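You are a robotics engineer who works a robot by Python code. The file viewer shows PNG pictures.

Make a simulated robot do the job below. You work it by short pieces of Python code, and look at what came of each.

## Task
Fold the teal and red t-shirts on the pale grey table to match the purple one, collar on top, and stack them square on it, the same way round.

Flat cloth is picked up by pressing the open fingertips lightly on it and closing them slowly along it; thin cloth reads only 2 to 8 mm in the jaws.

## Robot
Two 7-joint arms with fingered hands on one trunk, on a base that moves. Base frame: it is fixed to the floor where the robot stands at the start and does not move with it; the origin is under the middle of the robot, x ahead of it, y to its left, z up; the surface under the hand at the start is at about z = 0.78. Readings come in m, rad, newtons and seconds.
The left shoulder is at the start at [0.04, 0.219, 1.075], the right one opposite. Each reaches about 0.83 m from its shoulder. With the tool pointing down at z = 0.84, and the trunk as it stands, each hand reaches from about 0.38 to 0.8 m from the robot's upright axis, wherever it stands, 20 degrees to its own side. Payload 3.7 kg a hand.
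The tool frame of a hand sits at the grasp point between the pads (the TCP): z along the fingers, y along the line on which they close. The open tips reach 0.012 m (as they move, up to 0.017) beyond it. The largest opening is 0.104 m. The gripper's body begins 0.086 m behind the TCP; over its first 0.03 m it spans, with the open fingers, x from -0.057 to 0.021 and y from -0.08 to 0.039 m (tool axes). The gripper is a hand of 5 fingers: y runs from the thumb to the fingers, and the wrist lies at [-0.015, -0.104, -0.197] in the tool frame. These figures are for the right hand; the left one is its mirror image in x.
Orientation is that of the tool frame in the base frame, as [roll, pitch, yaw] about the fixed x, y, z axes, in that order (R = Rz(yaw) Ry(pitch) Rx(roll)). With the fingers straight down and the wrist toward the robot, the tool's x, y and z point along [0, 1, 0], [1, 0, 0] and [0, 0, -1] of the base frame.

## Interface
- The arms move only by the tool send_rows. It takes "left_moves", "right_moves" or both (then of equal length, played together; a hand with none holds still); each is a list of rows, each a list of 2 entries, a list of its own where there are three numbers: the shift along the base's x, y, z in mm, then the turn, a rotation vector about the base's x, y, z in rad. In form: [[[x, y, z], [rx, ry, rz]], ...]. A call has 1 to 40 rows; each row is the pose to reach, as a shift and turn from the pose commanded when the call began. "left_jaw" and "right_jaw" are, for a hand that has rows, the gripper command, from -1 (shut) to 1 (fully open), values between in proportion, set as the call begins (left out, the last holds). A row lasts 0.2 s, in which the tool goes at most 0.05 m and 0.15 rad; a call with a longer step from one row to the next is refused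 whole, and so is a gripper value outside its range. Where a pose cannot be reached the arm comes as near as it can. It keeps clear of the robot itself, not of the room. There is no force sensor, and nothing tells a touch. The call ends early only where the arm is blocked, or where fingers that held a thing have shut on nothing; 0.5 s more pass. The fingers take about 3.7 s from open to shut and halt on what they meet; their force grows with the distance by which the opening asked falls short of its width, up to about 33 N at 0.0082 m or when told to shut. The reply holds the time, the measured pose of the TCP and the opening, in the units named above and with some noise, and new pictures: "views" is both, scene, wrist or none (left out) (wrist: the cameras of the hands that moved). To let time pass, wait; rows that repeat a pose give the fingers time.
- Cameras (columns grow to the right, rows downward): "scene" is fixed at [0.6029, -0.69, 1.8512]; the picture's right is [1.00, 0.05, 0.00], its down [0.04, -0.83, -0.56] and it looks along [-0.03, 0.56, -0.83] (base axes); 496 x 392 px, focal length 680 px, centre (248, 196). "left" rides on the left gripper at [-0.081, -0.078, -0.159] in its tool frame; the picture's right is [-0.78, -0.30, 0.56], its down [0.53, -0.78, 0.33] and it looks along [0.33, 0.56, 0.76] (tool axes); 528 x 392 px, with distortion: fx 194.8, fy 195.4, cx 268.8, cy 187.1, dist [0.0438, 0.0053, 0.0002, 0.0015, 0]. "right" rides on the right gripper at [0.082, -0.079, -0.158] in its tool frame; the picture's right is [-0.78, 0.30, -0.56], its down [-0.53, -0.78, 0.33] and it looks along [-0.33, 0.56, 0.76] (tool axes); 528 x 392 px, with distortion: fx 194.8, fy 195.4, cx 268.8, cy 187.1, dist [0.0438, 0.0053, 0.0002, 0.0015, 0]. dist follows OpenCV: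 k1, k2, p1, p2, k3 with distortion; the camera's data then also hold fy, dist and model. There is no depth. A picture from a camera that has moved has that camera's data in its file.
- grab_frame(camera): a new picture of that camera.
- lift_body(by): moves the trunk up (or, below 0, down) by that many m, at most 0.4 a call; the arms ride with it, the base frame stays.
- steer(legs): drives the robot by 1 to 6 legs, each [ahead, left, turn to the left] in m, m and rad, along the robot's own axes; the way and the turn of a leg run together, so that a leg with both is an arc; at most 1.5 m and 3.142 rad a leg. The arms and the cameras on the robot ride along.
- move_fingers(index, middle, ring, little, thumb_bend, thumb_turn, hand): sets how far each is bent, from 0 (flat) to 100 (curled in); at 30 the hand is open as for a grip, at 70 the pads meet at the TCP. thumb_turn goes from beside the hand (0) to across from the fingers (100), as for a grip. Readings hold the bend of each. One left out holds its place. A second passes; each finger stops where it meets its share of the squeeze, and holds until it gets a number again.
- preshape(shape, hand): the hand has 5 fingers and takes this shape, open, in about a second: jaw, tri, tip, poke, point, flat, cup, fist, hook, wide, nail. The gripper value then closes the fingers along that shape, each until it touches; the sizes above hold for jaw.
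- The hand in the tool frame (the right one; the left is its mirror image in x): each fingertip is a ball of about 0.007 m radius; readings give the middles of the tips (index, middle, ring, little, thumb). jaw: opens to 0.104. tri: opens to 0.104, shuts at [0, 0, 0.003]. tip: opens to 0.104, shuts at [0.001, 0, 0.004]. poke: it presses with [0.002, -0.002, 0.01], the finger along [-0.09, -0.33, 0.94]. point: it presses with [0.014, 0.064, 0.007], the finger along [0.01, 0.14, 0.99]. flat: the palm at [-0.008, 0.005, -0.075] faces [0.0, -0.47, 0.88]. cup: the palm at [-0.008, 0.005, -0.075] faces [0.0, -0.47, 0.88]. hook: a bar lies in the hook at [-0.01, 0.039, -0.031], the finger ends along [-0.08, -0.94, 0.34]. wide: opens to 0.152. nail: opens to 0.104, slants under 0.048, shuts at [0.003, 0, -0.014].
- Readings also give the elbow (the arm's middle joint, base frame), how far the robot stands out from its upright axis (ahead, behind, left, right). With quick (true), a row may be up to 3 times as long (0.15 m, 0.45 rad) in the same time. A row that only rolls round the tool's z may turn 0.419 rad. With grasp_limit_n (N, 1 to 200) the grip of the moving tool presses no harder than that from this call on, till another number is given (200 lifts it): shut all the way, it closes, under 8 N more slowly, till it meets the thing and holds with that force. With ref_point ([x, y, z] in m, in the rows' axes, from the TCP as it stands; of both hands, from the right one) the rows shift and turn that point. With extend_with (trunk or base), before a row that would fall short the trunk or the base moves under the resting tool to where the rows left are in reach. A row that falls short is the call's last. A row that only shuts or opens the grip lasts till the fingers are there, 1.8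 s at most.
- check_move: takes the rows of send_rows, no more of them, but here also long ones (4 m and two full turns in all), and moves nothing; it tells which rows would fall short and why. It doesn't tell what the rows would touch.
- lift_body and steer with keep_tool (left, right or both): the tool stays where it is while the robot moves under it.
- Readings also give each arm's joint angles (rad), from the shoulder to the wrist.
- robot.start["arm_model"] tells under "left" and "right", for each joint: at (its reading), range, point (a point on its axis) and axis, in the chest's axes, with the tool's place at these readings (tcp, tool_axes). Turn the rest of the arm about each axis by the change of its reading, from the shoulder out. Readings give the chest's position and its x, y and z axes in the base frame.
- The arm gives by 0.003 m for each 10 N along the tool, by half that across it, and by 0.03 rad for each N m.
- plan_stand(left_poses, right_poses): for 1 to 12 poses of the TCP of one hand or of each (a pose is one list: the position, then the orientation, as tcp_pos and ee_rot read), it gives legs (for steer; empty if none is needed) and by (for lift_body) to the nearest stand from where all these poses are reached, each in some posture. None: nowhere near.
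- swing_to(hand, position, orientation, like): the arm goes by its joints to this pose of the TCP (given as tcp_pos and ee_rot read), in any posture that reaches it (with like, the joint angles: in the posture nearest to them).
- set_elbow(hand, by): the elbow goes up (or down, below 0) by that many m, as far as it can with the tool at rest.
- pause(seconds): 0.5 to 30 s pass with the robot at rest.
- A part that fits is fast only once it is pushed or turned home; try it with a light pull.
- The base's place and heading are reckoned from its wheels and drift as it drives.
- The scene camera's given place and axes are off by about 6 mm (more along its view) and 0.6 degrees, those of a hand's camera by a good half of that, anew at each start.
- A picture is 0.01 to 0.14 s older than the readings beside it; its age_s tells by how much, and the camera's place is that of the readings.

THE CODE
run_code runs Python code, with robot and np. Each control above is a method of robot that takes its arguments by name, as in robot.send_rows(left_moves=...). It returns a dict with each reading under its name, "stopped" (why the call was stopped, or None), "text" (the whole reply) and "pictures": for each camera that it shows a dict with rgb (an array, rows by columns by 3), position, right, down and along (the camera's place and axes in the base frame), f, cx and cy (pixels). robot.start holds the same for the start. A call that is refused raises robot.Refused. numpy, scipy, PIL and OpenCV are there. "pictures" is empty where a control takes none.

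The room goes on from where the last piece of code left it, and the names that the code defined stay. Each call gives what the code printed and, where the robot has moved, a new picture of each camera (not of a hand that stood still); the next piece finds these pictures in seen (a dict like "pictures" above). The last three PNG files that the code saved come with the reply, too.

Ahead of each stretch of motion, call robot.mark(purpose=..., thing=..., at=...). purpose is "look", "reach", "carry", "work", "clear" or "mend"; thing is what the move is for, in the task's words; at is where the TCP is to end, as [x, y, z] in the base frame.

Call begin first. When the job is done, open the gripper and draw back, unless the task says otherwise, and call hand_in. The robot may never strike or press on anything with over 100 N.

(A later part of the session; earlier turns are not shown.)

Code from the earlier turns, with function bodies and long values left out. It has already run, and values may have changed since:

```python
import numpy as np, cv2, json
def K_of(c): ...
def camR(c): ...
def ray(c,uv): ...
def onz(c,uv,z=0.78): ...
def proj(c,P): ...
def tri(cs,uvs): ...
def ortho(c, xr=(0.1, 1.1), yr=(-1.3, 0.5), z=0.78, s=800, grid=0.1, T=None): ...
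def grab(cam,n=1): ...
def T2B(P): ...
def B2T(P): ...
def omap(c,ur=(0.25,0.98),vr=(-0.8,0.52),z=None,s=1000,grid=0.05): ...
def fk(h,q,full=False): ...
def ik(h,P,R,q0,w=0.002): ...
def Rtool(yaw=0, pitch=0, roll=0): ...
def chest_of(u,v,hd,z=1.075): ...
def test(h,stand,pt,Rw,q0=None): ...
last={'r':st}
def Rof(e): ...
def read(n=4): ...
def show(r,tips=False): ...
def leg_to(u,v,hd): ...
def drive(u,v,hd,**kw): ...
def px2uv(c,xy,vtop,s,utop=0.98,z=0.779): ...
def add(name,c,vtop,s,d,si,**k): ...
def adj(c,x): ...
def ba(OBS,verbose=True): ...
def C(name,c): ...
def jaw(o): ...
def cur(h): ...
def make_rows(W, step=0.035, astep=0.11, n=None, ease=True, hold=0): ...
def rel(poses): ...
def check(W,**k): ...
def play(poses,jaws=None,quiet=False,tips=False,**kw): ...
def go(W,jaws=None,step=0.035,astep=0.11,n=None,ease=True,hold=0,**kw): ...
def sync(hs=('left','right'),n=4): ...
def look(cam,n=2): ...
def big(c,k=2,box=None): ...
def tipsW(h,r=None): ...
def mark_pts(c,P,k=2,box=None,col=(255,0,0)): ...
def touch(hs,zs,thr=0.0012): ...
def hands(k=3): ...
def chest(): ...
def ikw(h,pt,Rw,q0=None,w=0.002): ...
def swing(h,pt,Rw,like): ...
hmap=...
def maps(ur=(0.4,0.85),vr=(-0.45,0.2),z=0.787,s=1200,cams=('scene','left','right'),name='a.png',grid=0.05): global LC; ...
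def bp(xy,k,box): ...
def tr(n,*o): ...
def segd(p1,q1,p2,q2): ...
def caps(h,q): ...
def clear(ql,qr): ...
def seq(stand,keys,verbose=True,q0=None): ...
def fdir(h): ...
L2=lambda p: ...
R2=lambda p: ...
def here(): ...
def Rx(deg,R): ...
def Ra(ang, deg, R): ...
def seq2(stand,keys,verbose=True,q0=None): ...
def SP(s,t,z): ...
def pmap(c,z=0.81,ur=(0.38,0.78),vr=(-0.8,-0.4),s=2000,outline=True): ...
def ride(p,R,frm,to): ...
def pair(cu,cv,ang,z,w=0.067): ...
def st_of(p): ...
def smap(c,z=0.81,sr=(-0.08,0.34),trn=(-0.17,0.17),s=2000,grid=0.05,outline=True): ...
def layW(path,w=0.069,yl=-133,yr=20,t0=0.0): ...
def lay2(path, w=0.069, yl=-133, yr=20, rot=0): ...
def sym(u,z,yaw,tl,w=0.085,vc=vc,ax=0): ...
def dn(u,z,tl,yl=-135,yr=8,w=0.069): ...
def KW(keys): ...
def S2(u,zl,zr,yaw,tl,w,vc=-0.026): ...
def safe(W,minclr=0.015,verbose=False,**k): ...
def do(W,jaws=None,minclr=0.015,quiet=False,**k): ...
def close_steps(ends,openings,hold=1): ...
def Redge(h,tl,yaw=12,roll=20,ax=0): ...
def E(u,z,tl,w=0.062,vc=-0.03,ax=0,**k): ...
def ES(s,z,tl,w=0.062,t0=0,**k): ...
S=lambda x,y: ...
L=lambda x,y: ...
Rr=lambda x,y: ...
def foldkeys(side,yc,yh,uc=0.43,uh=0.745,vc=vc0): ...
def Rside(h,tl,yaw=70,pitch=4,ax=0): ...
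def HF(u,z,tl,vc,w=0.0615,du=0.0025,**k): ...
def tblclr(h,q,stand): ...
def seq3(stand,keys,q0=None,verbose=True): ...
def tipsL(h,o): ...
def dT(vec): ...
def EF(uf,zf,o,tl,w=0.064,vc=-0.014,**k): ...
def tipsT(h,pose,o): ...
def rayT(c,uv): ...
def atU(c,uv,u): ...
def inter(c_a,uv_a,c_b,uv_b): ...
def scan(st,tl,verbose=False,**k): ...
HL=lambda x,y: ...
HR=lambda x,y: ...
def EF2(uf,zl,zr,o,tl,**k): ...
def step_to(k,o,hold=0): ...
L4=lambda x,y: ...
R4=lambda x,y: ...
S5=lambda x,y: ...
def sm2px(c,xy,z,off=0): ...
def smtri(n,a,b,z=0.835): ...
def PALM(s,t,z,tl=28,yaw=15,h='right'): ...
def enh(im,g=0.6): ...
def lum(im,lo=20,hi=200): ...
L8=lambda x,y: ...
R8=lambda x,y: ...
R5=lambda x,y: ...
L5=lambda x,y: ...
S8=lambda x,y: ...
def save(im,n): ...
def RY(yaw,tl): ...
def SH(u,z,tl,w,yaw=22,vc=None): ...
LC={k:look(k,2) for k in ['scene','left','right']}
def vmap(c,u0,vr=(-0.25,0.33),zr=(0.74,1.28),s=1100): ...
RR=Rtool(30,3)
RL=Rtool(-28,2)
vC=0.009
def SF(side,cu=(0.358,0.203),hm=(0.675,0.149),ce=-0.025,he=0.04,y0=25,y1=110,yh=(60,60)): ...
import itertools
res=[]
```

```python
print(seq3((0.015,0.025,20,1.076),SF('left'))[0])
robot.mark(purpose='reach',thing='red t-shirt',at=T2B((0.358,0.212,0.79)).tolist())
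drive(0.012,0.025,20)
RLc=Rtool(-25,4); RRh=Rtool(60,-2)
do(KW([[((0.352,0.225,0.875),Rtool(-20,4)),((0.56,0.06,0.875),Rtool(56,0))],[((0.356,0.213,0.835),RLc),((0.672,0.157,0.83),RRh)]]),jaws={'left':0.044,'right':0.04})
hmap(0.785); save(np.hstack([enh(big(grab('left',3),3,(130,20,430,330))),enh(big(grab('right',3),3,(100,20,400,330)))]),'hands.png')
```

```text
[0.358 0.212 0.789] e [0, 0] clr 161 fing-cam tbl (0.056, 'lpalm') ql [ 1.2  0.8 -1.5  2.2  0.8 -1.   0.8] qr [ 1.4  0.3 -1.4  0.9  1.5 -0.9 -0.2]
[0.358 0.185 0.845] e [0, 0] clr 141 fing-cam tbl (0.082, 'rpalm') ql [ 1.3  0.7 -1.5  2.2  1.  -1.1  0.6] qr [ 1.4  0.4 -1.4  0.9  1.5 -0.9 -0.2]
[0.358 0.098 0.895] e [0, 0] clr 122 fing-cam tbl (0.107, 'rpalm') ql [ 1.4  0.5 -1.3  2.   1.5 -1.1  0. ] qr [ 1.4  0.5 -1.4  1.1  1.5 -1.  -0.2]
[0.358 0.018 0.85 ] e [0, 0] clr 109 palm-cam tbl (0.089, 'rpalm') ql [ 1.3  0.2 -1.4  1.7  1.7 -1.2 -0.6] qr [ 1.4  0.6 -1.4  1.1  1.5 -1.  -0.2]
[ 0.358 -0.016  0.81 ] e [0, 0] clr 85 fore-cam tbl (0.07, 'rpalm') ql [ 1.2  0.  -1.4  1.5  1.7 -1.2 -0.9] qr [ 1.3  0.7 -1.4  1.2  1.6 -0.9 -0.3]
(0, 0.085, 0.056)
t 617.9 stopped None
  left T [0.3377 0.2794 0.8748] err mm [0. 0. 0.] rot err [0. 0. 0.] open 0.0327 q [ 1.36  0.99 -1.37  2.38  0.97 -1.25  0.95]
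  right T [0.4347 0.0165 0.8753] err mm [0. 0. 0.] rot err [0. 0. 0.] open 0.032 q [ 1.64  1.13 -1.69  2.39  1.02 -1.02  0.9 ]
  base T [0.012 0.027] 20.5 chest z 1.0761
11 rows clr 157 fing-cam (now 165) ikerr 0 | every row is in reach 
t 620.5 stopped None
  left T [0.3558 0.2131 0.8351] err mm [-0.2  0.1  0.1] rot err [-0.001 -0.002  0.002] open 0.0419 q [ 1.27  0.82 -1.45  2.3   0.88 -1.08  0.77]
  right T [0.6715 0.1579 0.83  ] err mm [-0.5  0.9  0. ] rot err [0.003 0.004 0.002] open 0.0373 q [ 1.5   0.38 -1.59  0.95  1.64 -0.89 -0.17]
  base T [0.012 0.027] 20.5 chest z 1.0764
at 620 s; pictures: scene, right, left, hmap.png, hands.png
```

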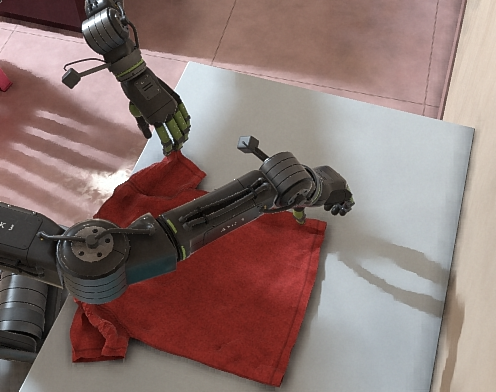

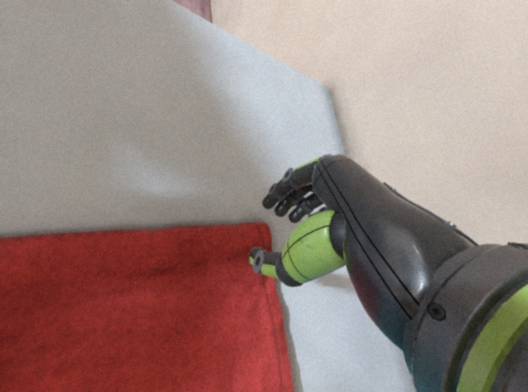

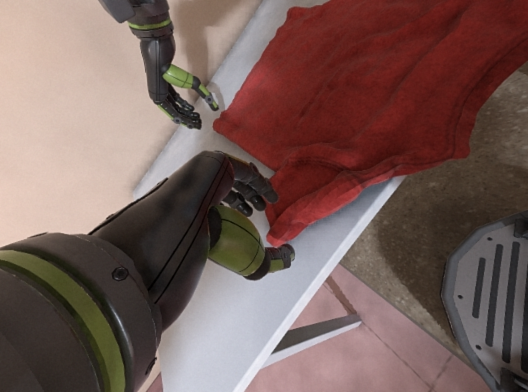

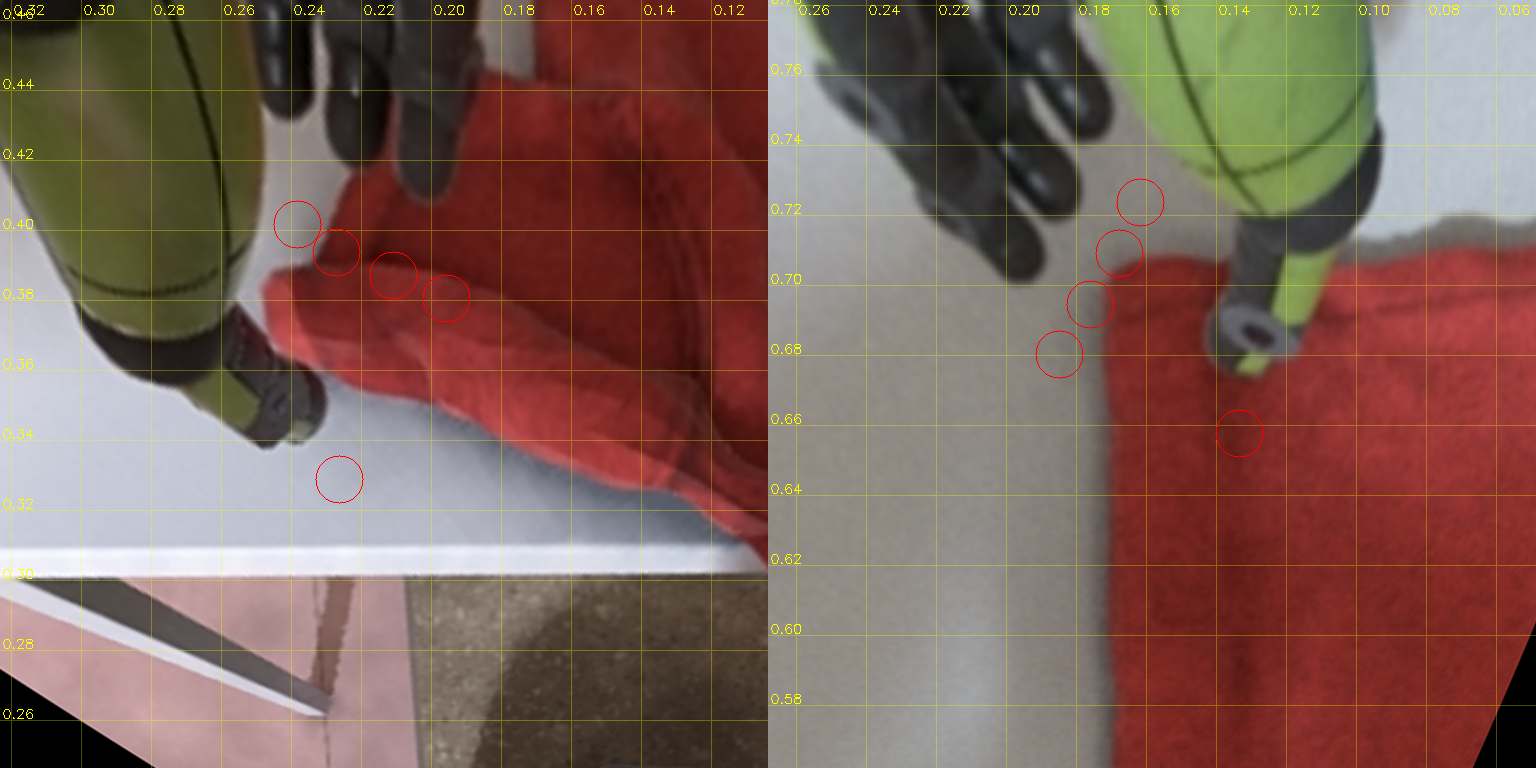

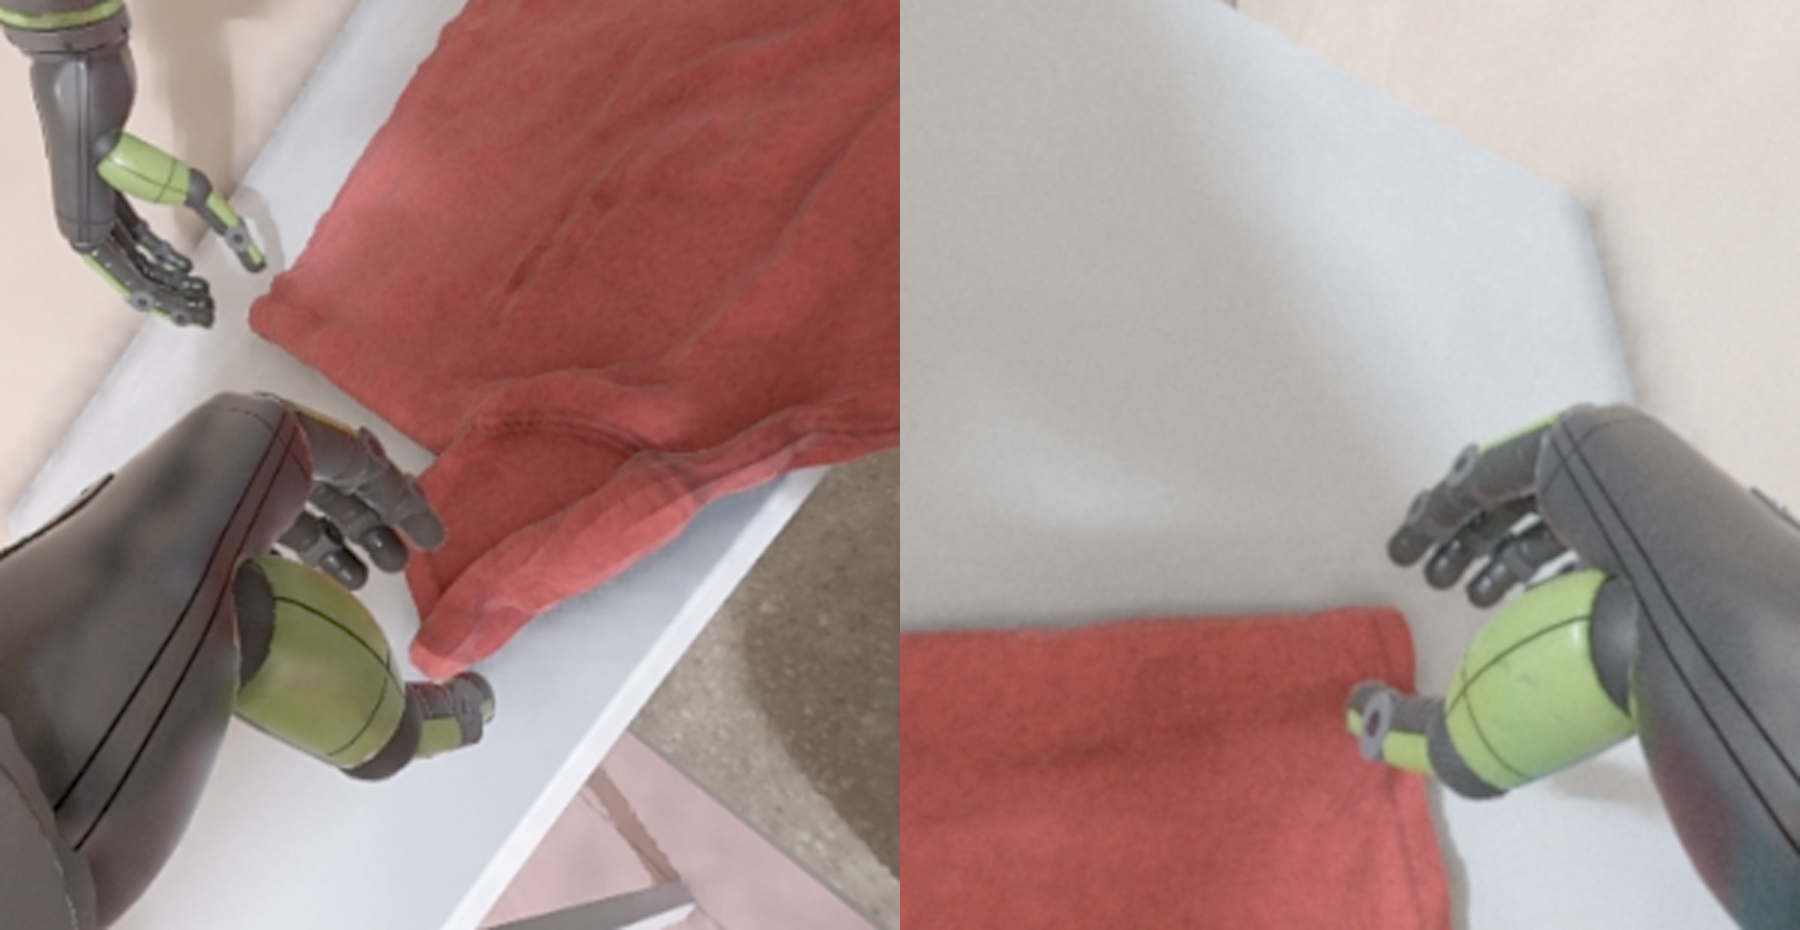

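```python
RLc=Rtool(-22,3); RRh=Rtool(64,-1)
pl=(0.361,0.211,0.7895); pr=(0.669,0.163,0.7895)
do(KW([[(pl,RLc),(pr,RRh)]]),step=0.015)
close_steps({'left':((0.361,0.211,0.7885),RLc),'right':((0.669,0.163,0.7892),RRh)},[0.032,0.022,0.012,0.0])
print(B2T(tipsW('left')).round(3),B2T(tipsW('right')).round(3))
robot.mark(purpose='work',thing='red t-shirt',at=T2B((0.358,-0.016,0.81)).tolist())
do(KW([[((0.357,0.207,0.83),Rtool(-28,2)),((0.671,0.158,0.812),RRh)]]),step=0.015)
print(B2T(tipsW('left')).round(3),B2T(tipsW('right')).round(3))
save(np.hstack([enh(big(grab('left',3),3,(130,20,430,330))),enh(big(grab('right',3),3,(100,20,400,330)))]),'hands.png')
```

```text
4 rows clr 157 fing-cam (now 161) ikerr 0 | every row is in reach 
t 621.7 stopped None
  left T [0.3604 0.211  0.7912] err mm [-0.6 -0.   1.7] rot err [-0.003 -0.001 -0.005] open 0.0422 q [ 1.17  0.78 -1.49  2.24  0.73 -1.07  0.82]
  right T [0.6687 0.1637 0.7905] err mm [-0.3  0.7  1. ] rot err [-0.001 -0.005  0.002] open 0.0373 q [ 1.41  0.36 -1.56  0.9   1.65 -0.83 -0.3 ]
  base T [0.012 0.027] 20.5 chest z 1.0763
0 623.4 {'left': (0.033, np.float64(1.7)), 'right': (0.0314, np.float64(1.1))} None
1 624.6 {'left': (0.0188, np.float64(2.1)), 'right': (0.0215, np.float64(1.1))} None
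2 626.0 {'left': (0.0079, np.float64(1.0)), 'right': (0.0102, np.float64(-0.3))} None
3 627.3 {'left': (0.0017, np.float64(1.8)), 'right': (0.0, np.float64(0.9))} None
[[0.366 0.201 0.787]
 [0.37  0.219 0.789]
 [0.375 0.237 0.79 ]
 [0.382 0.25  0.803]
 [0.36  0.211 0.791]] [[0.667 0.173 0.785]
 [0.68  0.162 0.786]
 [0.694 0.153 0.789]
 [0.709 0.148 0.801]
 [0.669 0.163 0.789]]
4 rows clr 152 fing-cam (now 157) ikerr 0 | every row is in reach 
!!  stopped in row 3 (right hand): the held thing left the tool; the commanded pose is now the measured one ['left']
t 628.5 stopped stopped in row 3 (right hand): the held thing left the tool; the commanded pose is now the measured one
  left T [0.3584 0.2085 0.8114] err mm [  1.4   1.5 -18.6] rot err [ 0.001 -0.013  0.046] open 0.0017 q [ 1.23  0.79 -1.47  2.26  0.83 -1.08  0.76]
  right T [0.67   0.1602 0.8012] err mm [ -1.    2.2 -10.8] rot err [-0.001 -0.005 -0.   ] open 0.0 q [ 1.44  0.37 -1.59  0.91  1.68 -0.83 -0.3 ]
  base T [0.012 0.027] 20.5 chest z 1.0761
[[0.363 0.198 0.808]
 [0.368 0.215 0.81 ]
 [0.373 0.233 0.81 ]
 [0.38  0.246 0.824]
 [0.357 0.208 0.812]] [[0.665 0.167 0.797]
 [0.681 0.155 0.797]
 [0.695 0.147 0.801]
 [0.709 0.144 0.813]
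 [0.674 0.166 0.801]]
at 629 s; pictures: scene, right, left, hands.png
```

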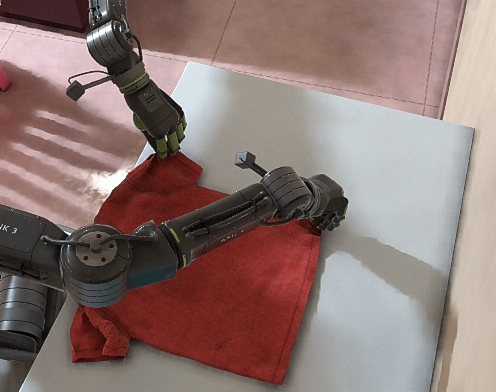

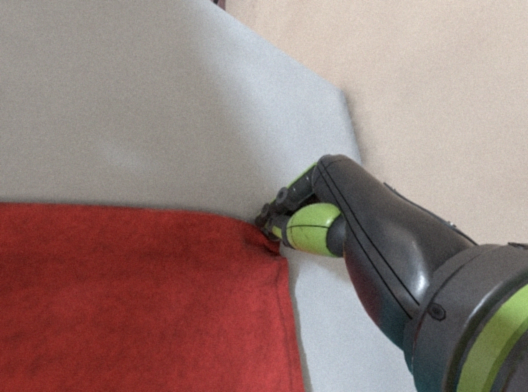

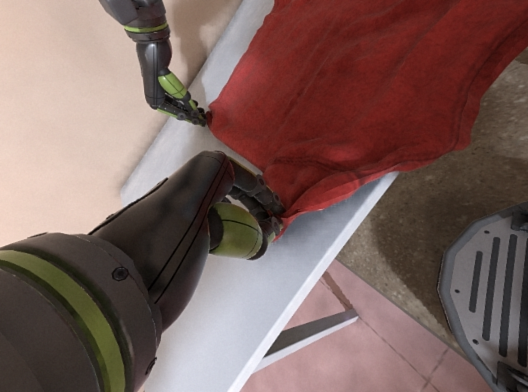

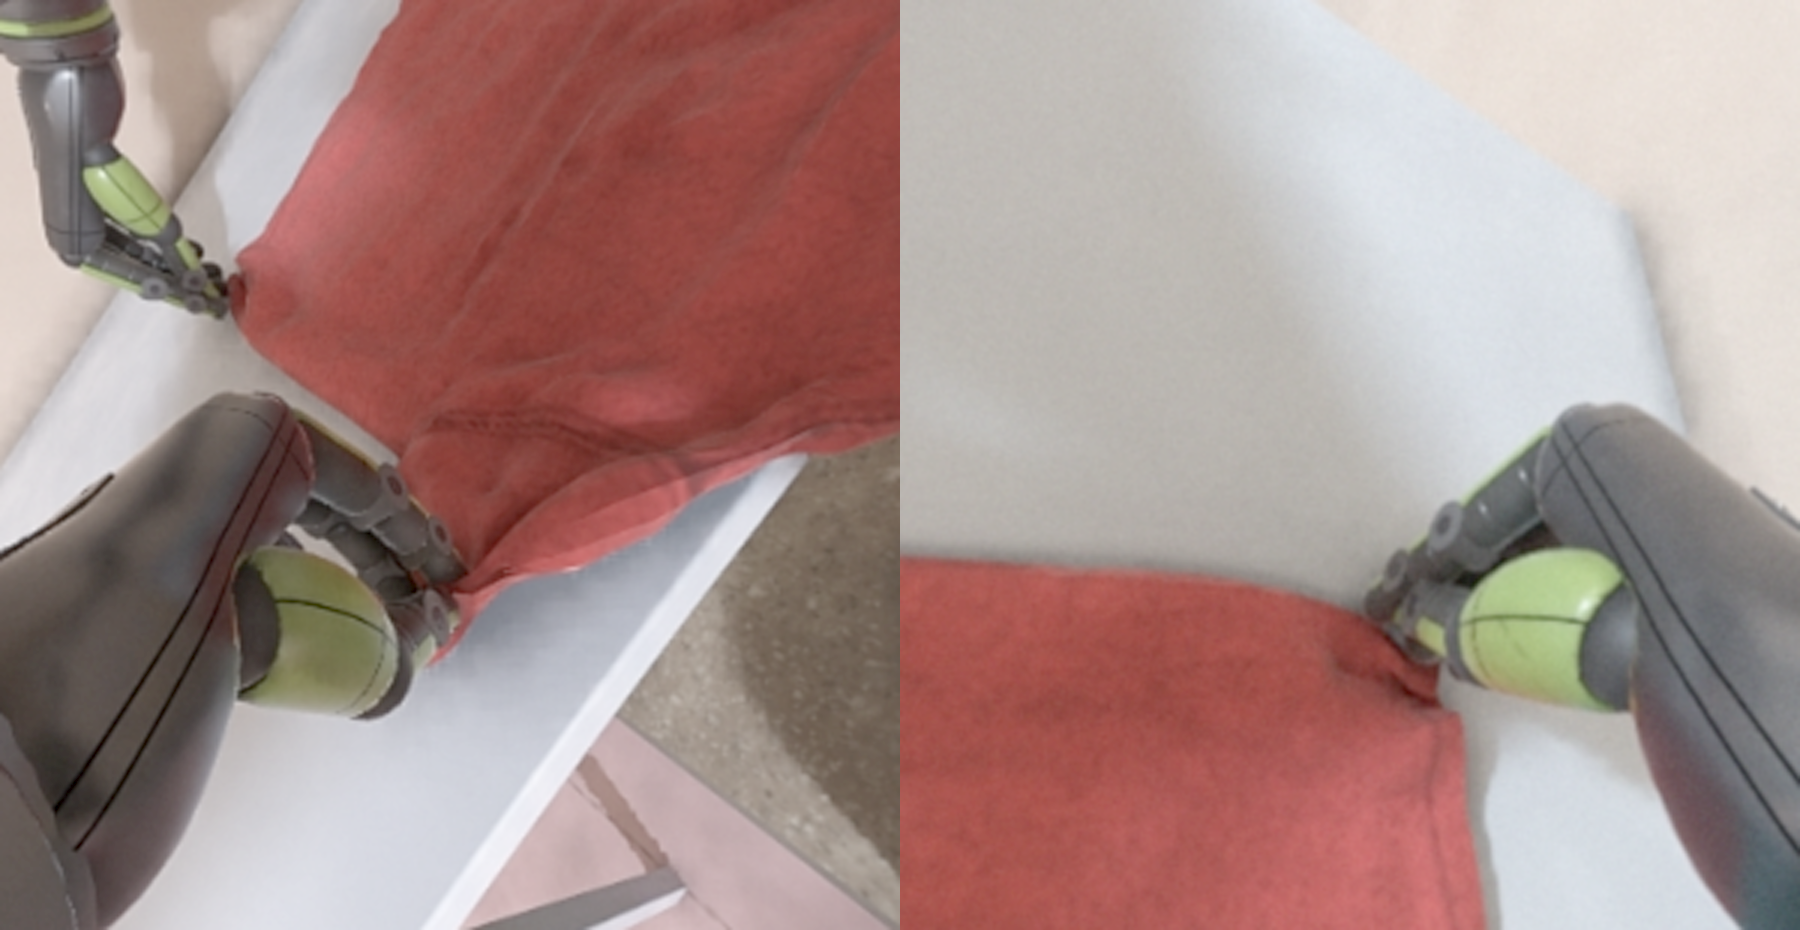

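```python
robot.mark(purpose='mend',thing='red t-shirt',at=T2B((0.668,0.15,0.79)).tolist())
RRh=Rtool(64,3)
go({'right':[((0.669,0.158,0.818),RRh)]},n=1,quiet=True)
go({'right':[((0.668,0.152,0.818),RRh)]},jaws={'right':0.04},n=1,hold=3,quiet=True)
hmap(0.785); save(np.hstack([enh(big(grab('left',3),6,(150,60,300,215))),enh(big(grab('right',3),6,(200,160,350,315)))]),'hands.png')
```

```text
at 632 s; pictures: scene, right, hmap.png, hands.png
```

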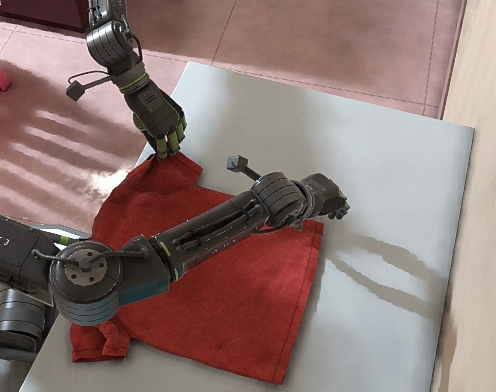

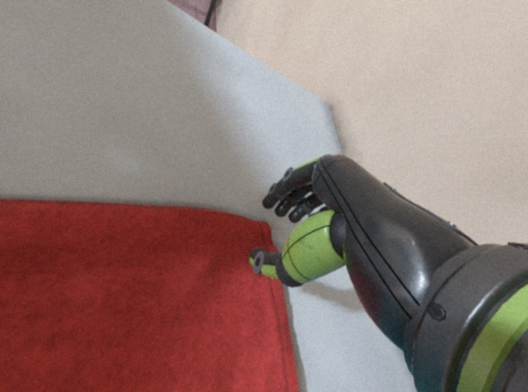

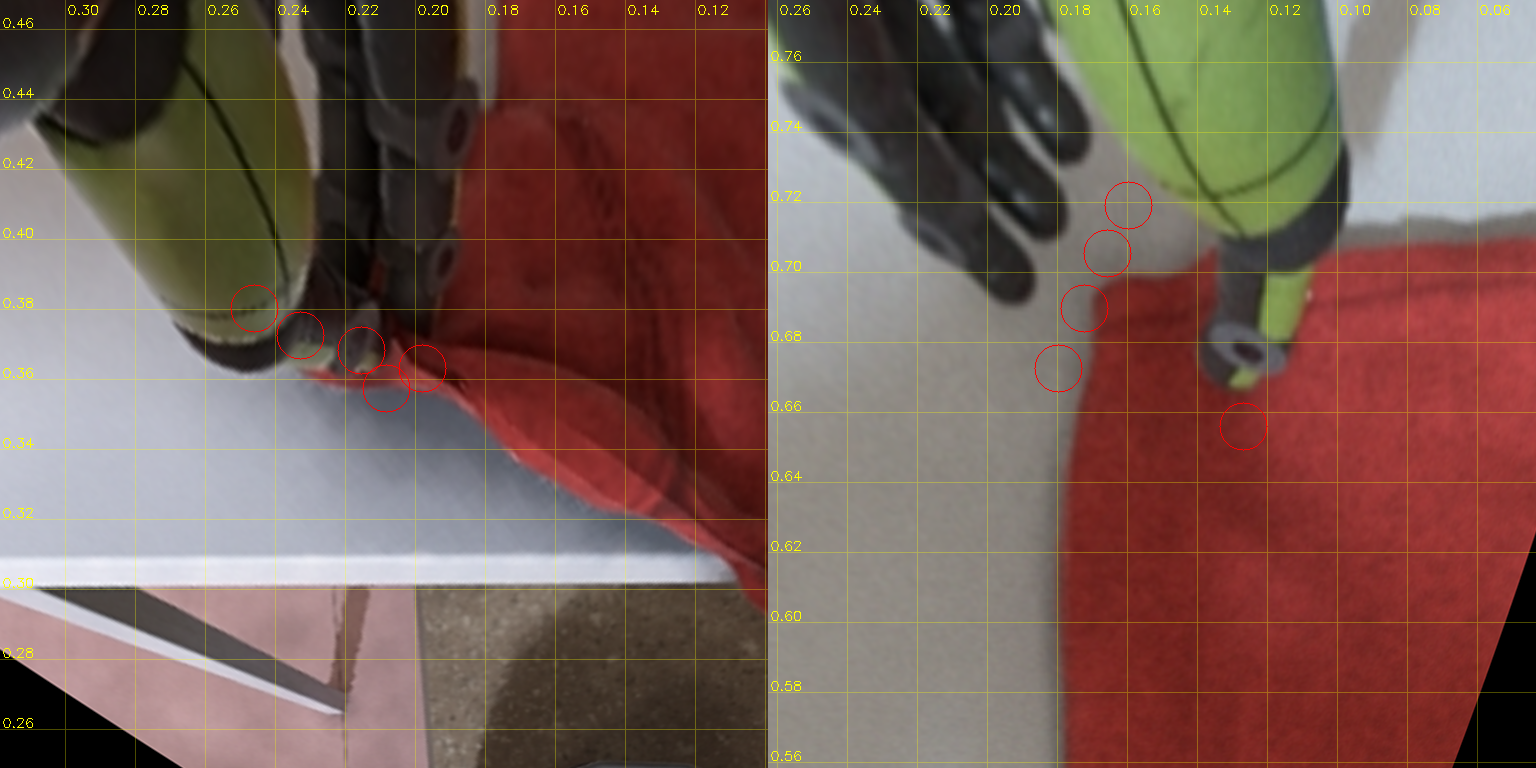

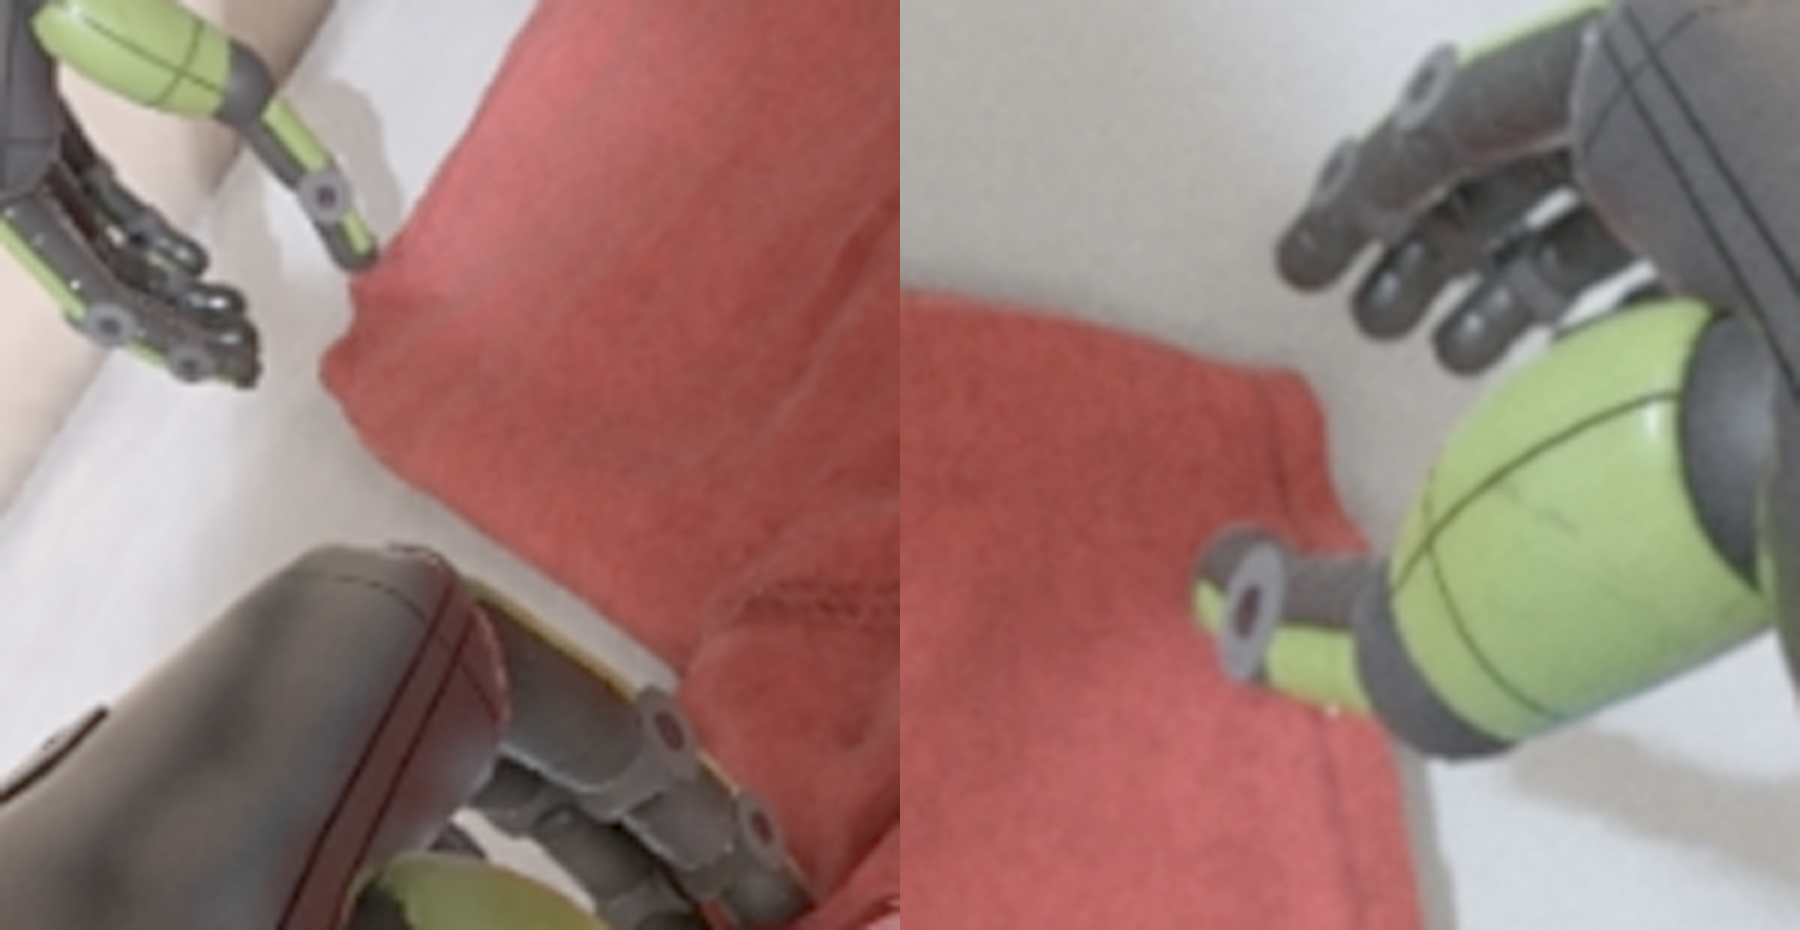

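```python
RRh=Rtool(66,2)
do({'right':[((0.661,0.152,0.7895),RRh)]},step=0.015)
print(B2T(tipsW('right')).round(3))
close_steps({'right':((0.661,0.150,0.7889),RRh)},[0.031,0.021,0.011,0.0])
print(B2T(tipsW('right')).round(3))
robot.mark(purpose='work',thing='red t-shirt',at=T2B((0.358,-0.016,0.81)).tolist())
do(KW([[((0.357,0.203,0.84),Rtool(-30,2)),((0.663,0.148,0.815),RRh)]]),step=0.012)
print(B2T(tipsW('right')).round(3))
save(np.hstack([enh(big(grab('left',3),3,(130,20,430,330))),enh(big(grab('right',3),3,(100,20,400,330)))]),'hands.png')
```

```text
3 rows clr 149 fing-cam (now 162) ikerr 0 | every row is in reach 
t 632.6 stopped None
  left T [0.358  0.2085 0.8114] err mm [-0.3  0.   0. ] rot err [0.001 0.002 0.002] open 0.0017 q [ 1.23  0.78 -1.47  2.26  0.83 -1.08  0.76]
  right T [0.6612 0.1521 0.7922] err mm [0.2 0.1 2.7] rot err [ 0.003 -0.001  0.001] open 0.0389 q [ 1.4   0.45 -1.55  1.02  1.67 -0.78 -0.32]
  base T [0.012 0.027] 20.5 chest z 1.0762
[[0.666 0.18  0.789]
 [0.682 0.172 0.789]
 [0.698 0.166 0.794]
 [0.713 0.162 0.805]
 [0.651 0.128 0.788]]
0 633.5 {'right': (0.0241, np.float64(-0.2))} None
1 634.3 {'right': (0.0195, np.float64(1.9))} None
2 635.3 {'right': (0.0086, np.float64(0.2))} None
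3 636.5 {'right': (0.001, np.float64(0.9))} None
[[0.658 0.159 0.787]
 [0.673 0.15  0.788]
 [0.687 0.142 0.79 ]
 [0.702 0.137 0.802]
 [0.664 0.155 0.792]]
4 rows clr 148 fing-cam (now 152) ikerr 0 | every row is in reach 
t 638.1 stopped None
  left T [0.3574 0.2029 0.8404] err mm [ 0.4 -0.1  0.4] rot err [-0.002  0.001  0.004] open 0.0017 q [ 1.3   0.78 -1.44  2.26  0.99 -1.08  0.66]
  right T [0.6629 0.1477 0.8147] err mm [-0.1 -0.3 -0.3] rot err [0.002 0.001 0.002] open 0.0 q [ 1.43  0.47 -1.54  1.04  1.67 -0.82 -0.3 ]
  base T [0.012 0.027] 20.5 chest z 1.0764
[[0.66  0.156 0.812]
 [0.676 0.145 0.813]
 [0.689 0.137 0.814]
 [0.703 0.133 0.827]
 [0.667 0.153 0.818]]
at 638 s; pictures: scene, right, left, hands.png
```

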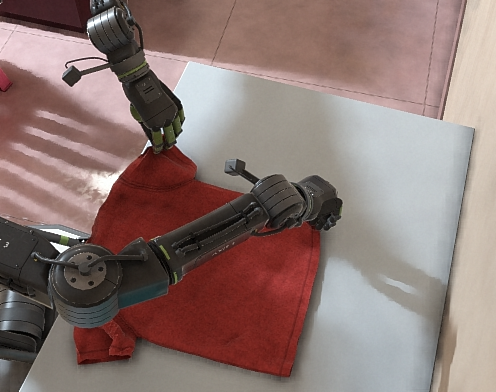

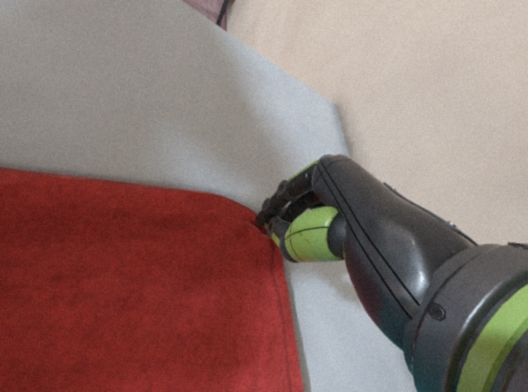

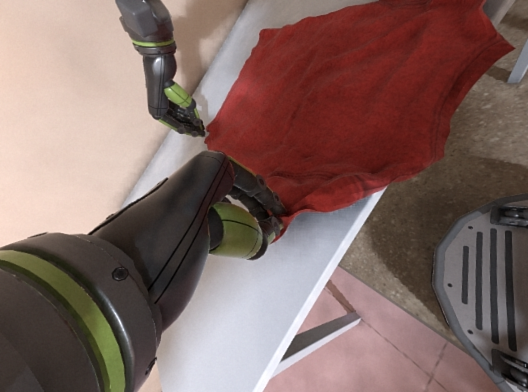

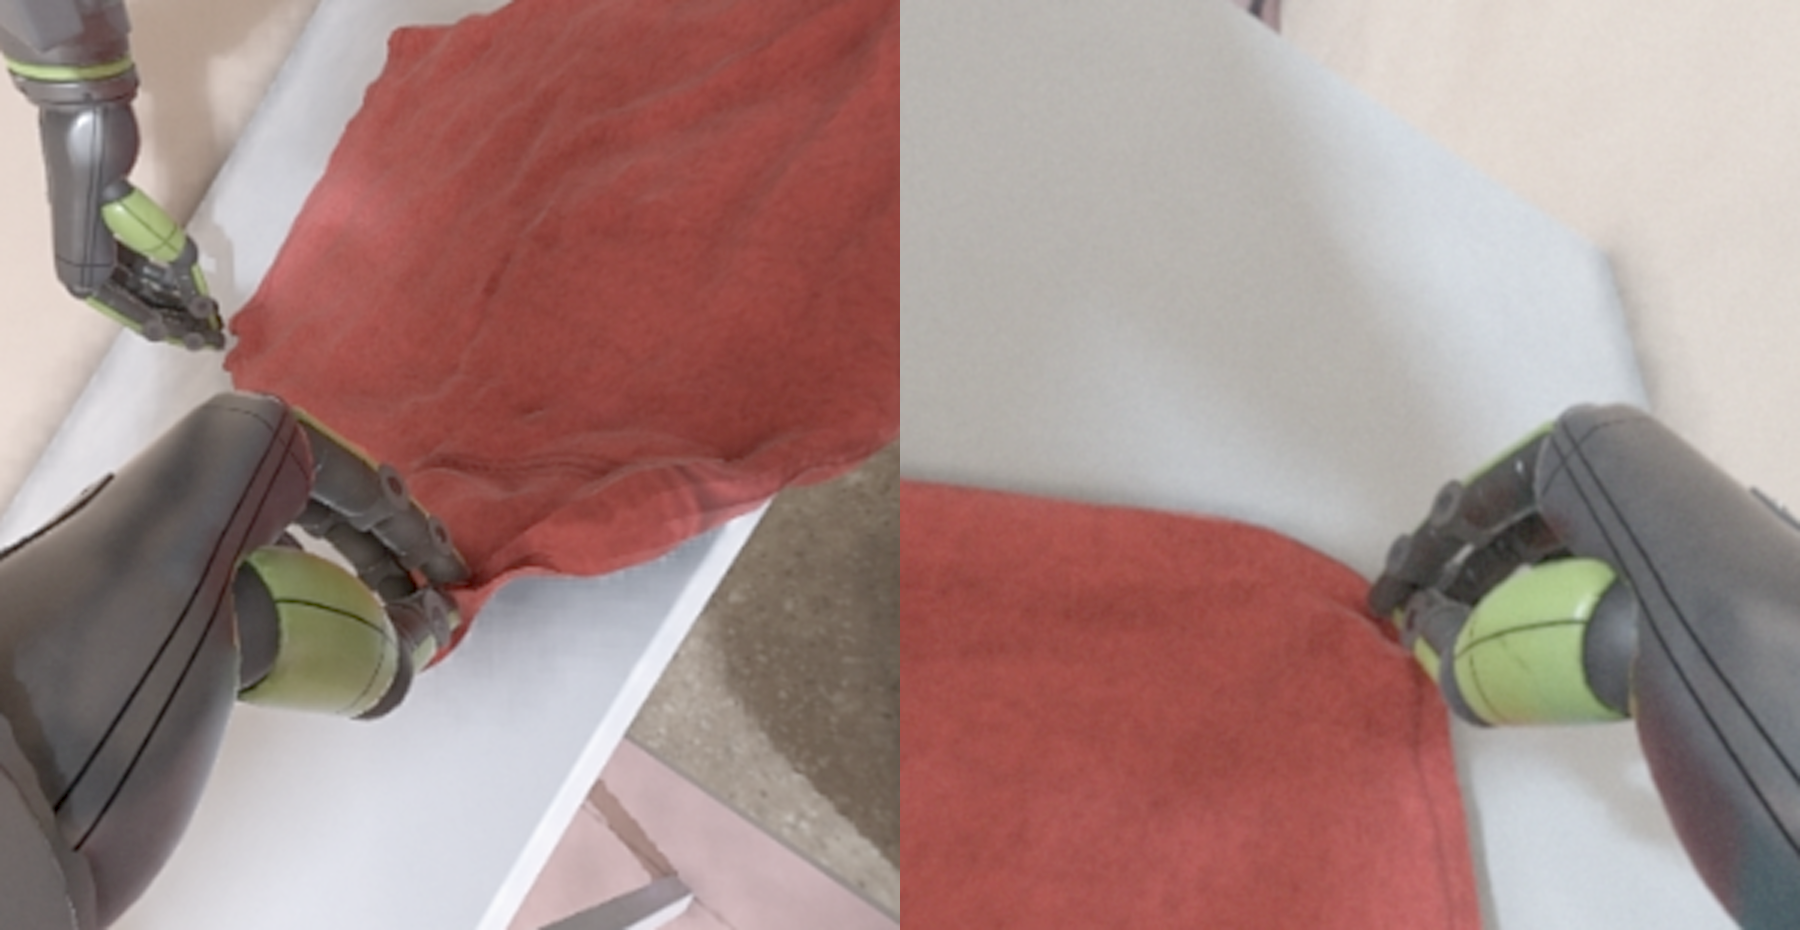

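```python
robot.mark(purpose='mend',thing='red t-shirt',at=T2B((0.66,0.15,0.79)).tolist())
go({'right':[((0.660,0.150,0.820),RRh)]},jaws={'right':0.036},n=1,hold=3,quiet=True)
hmap(0.785); maps((0.25,0.78),(-0.28,0.30),0.783,1500,cams=('scene','right'))
save(np.hstack([enh(big(grab('left',3),6,(150,60,300,215))),enh(big(grab('right',3),6,(200,160,350,315)))]),'hands.png')
```

```text
at 640 s; pictures: scene, right, hmap.png, a.png, hands.png
```

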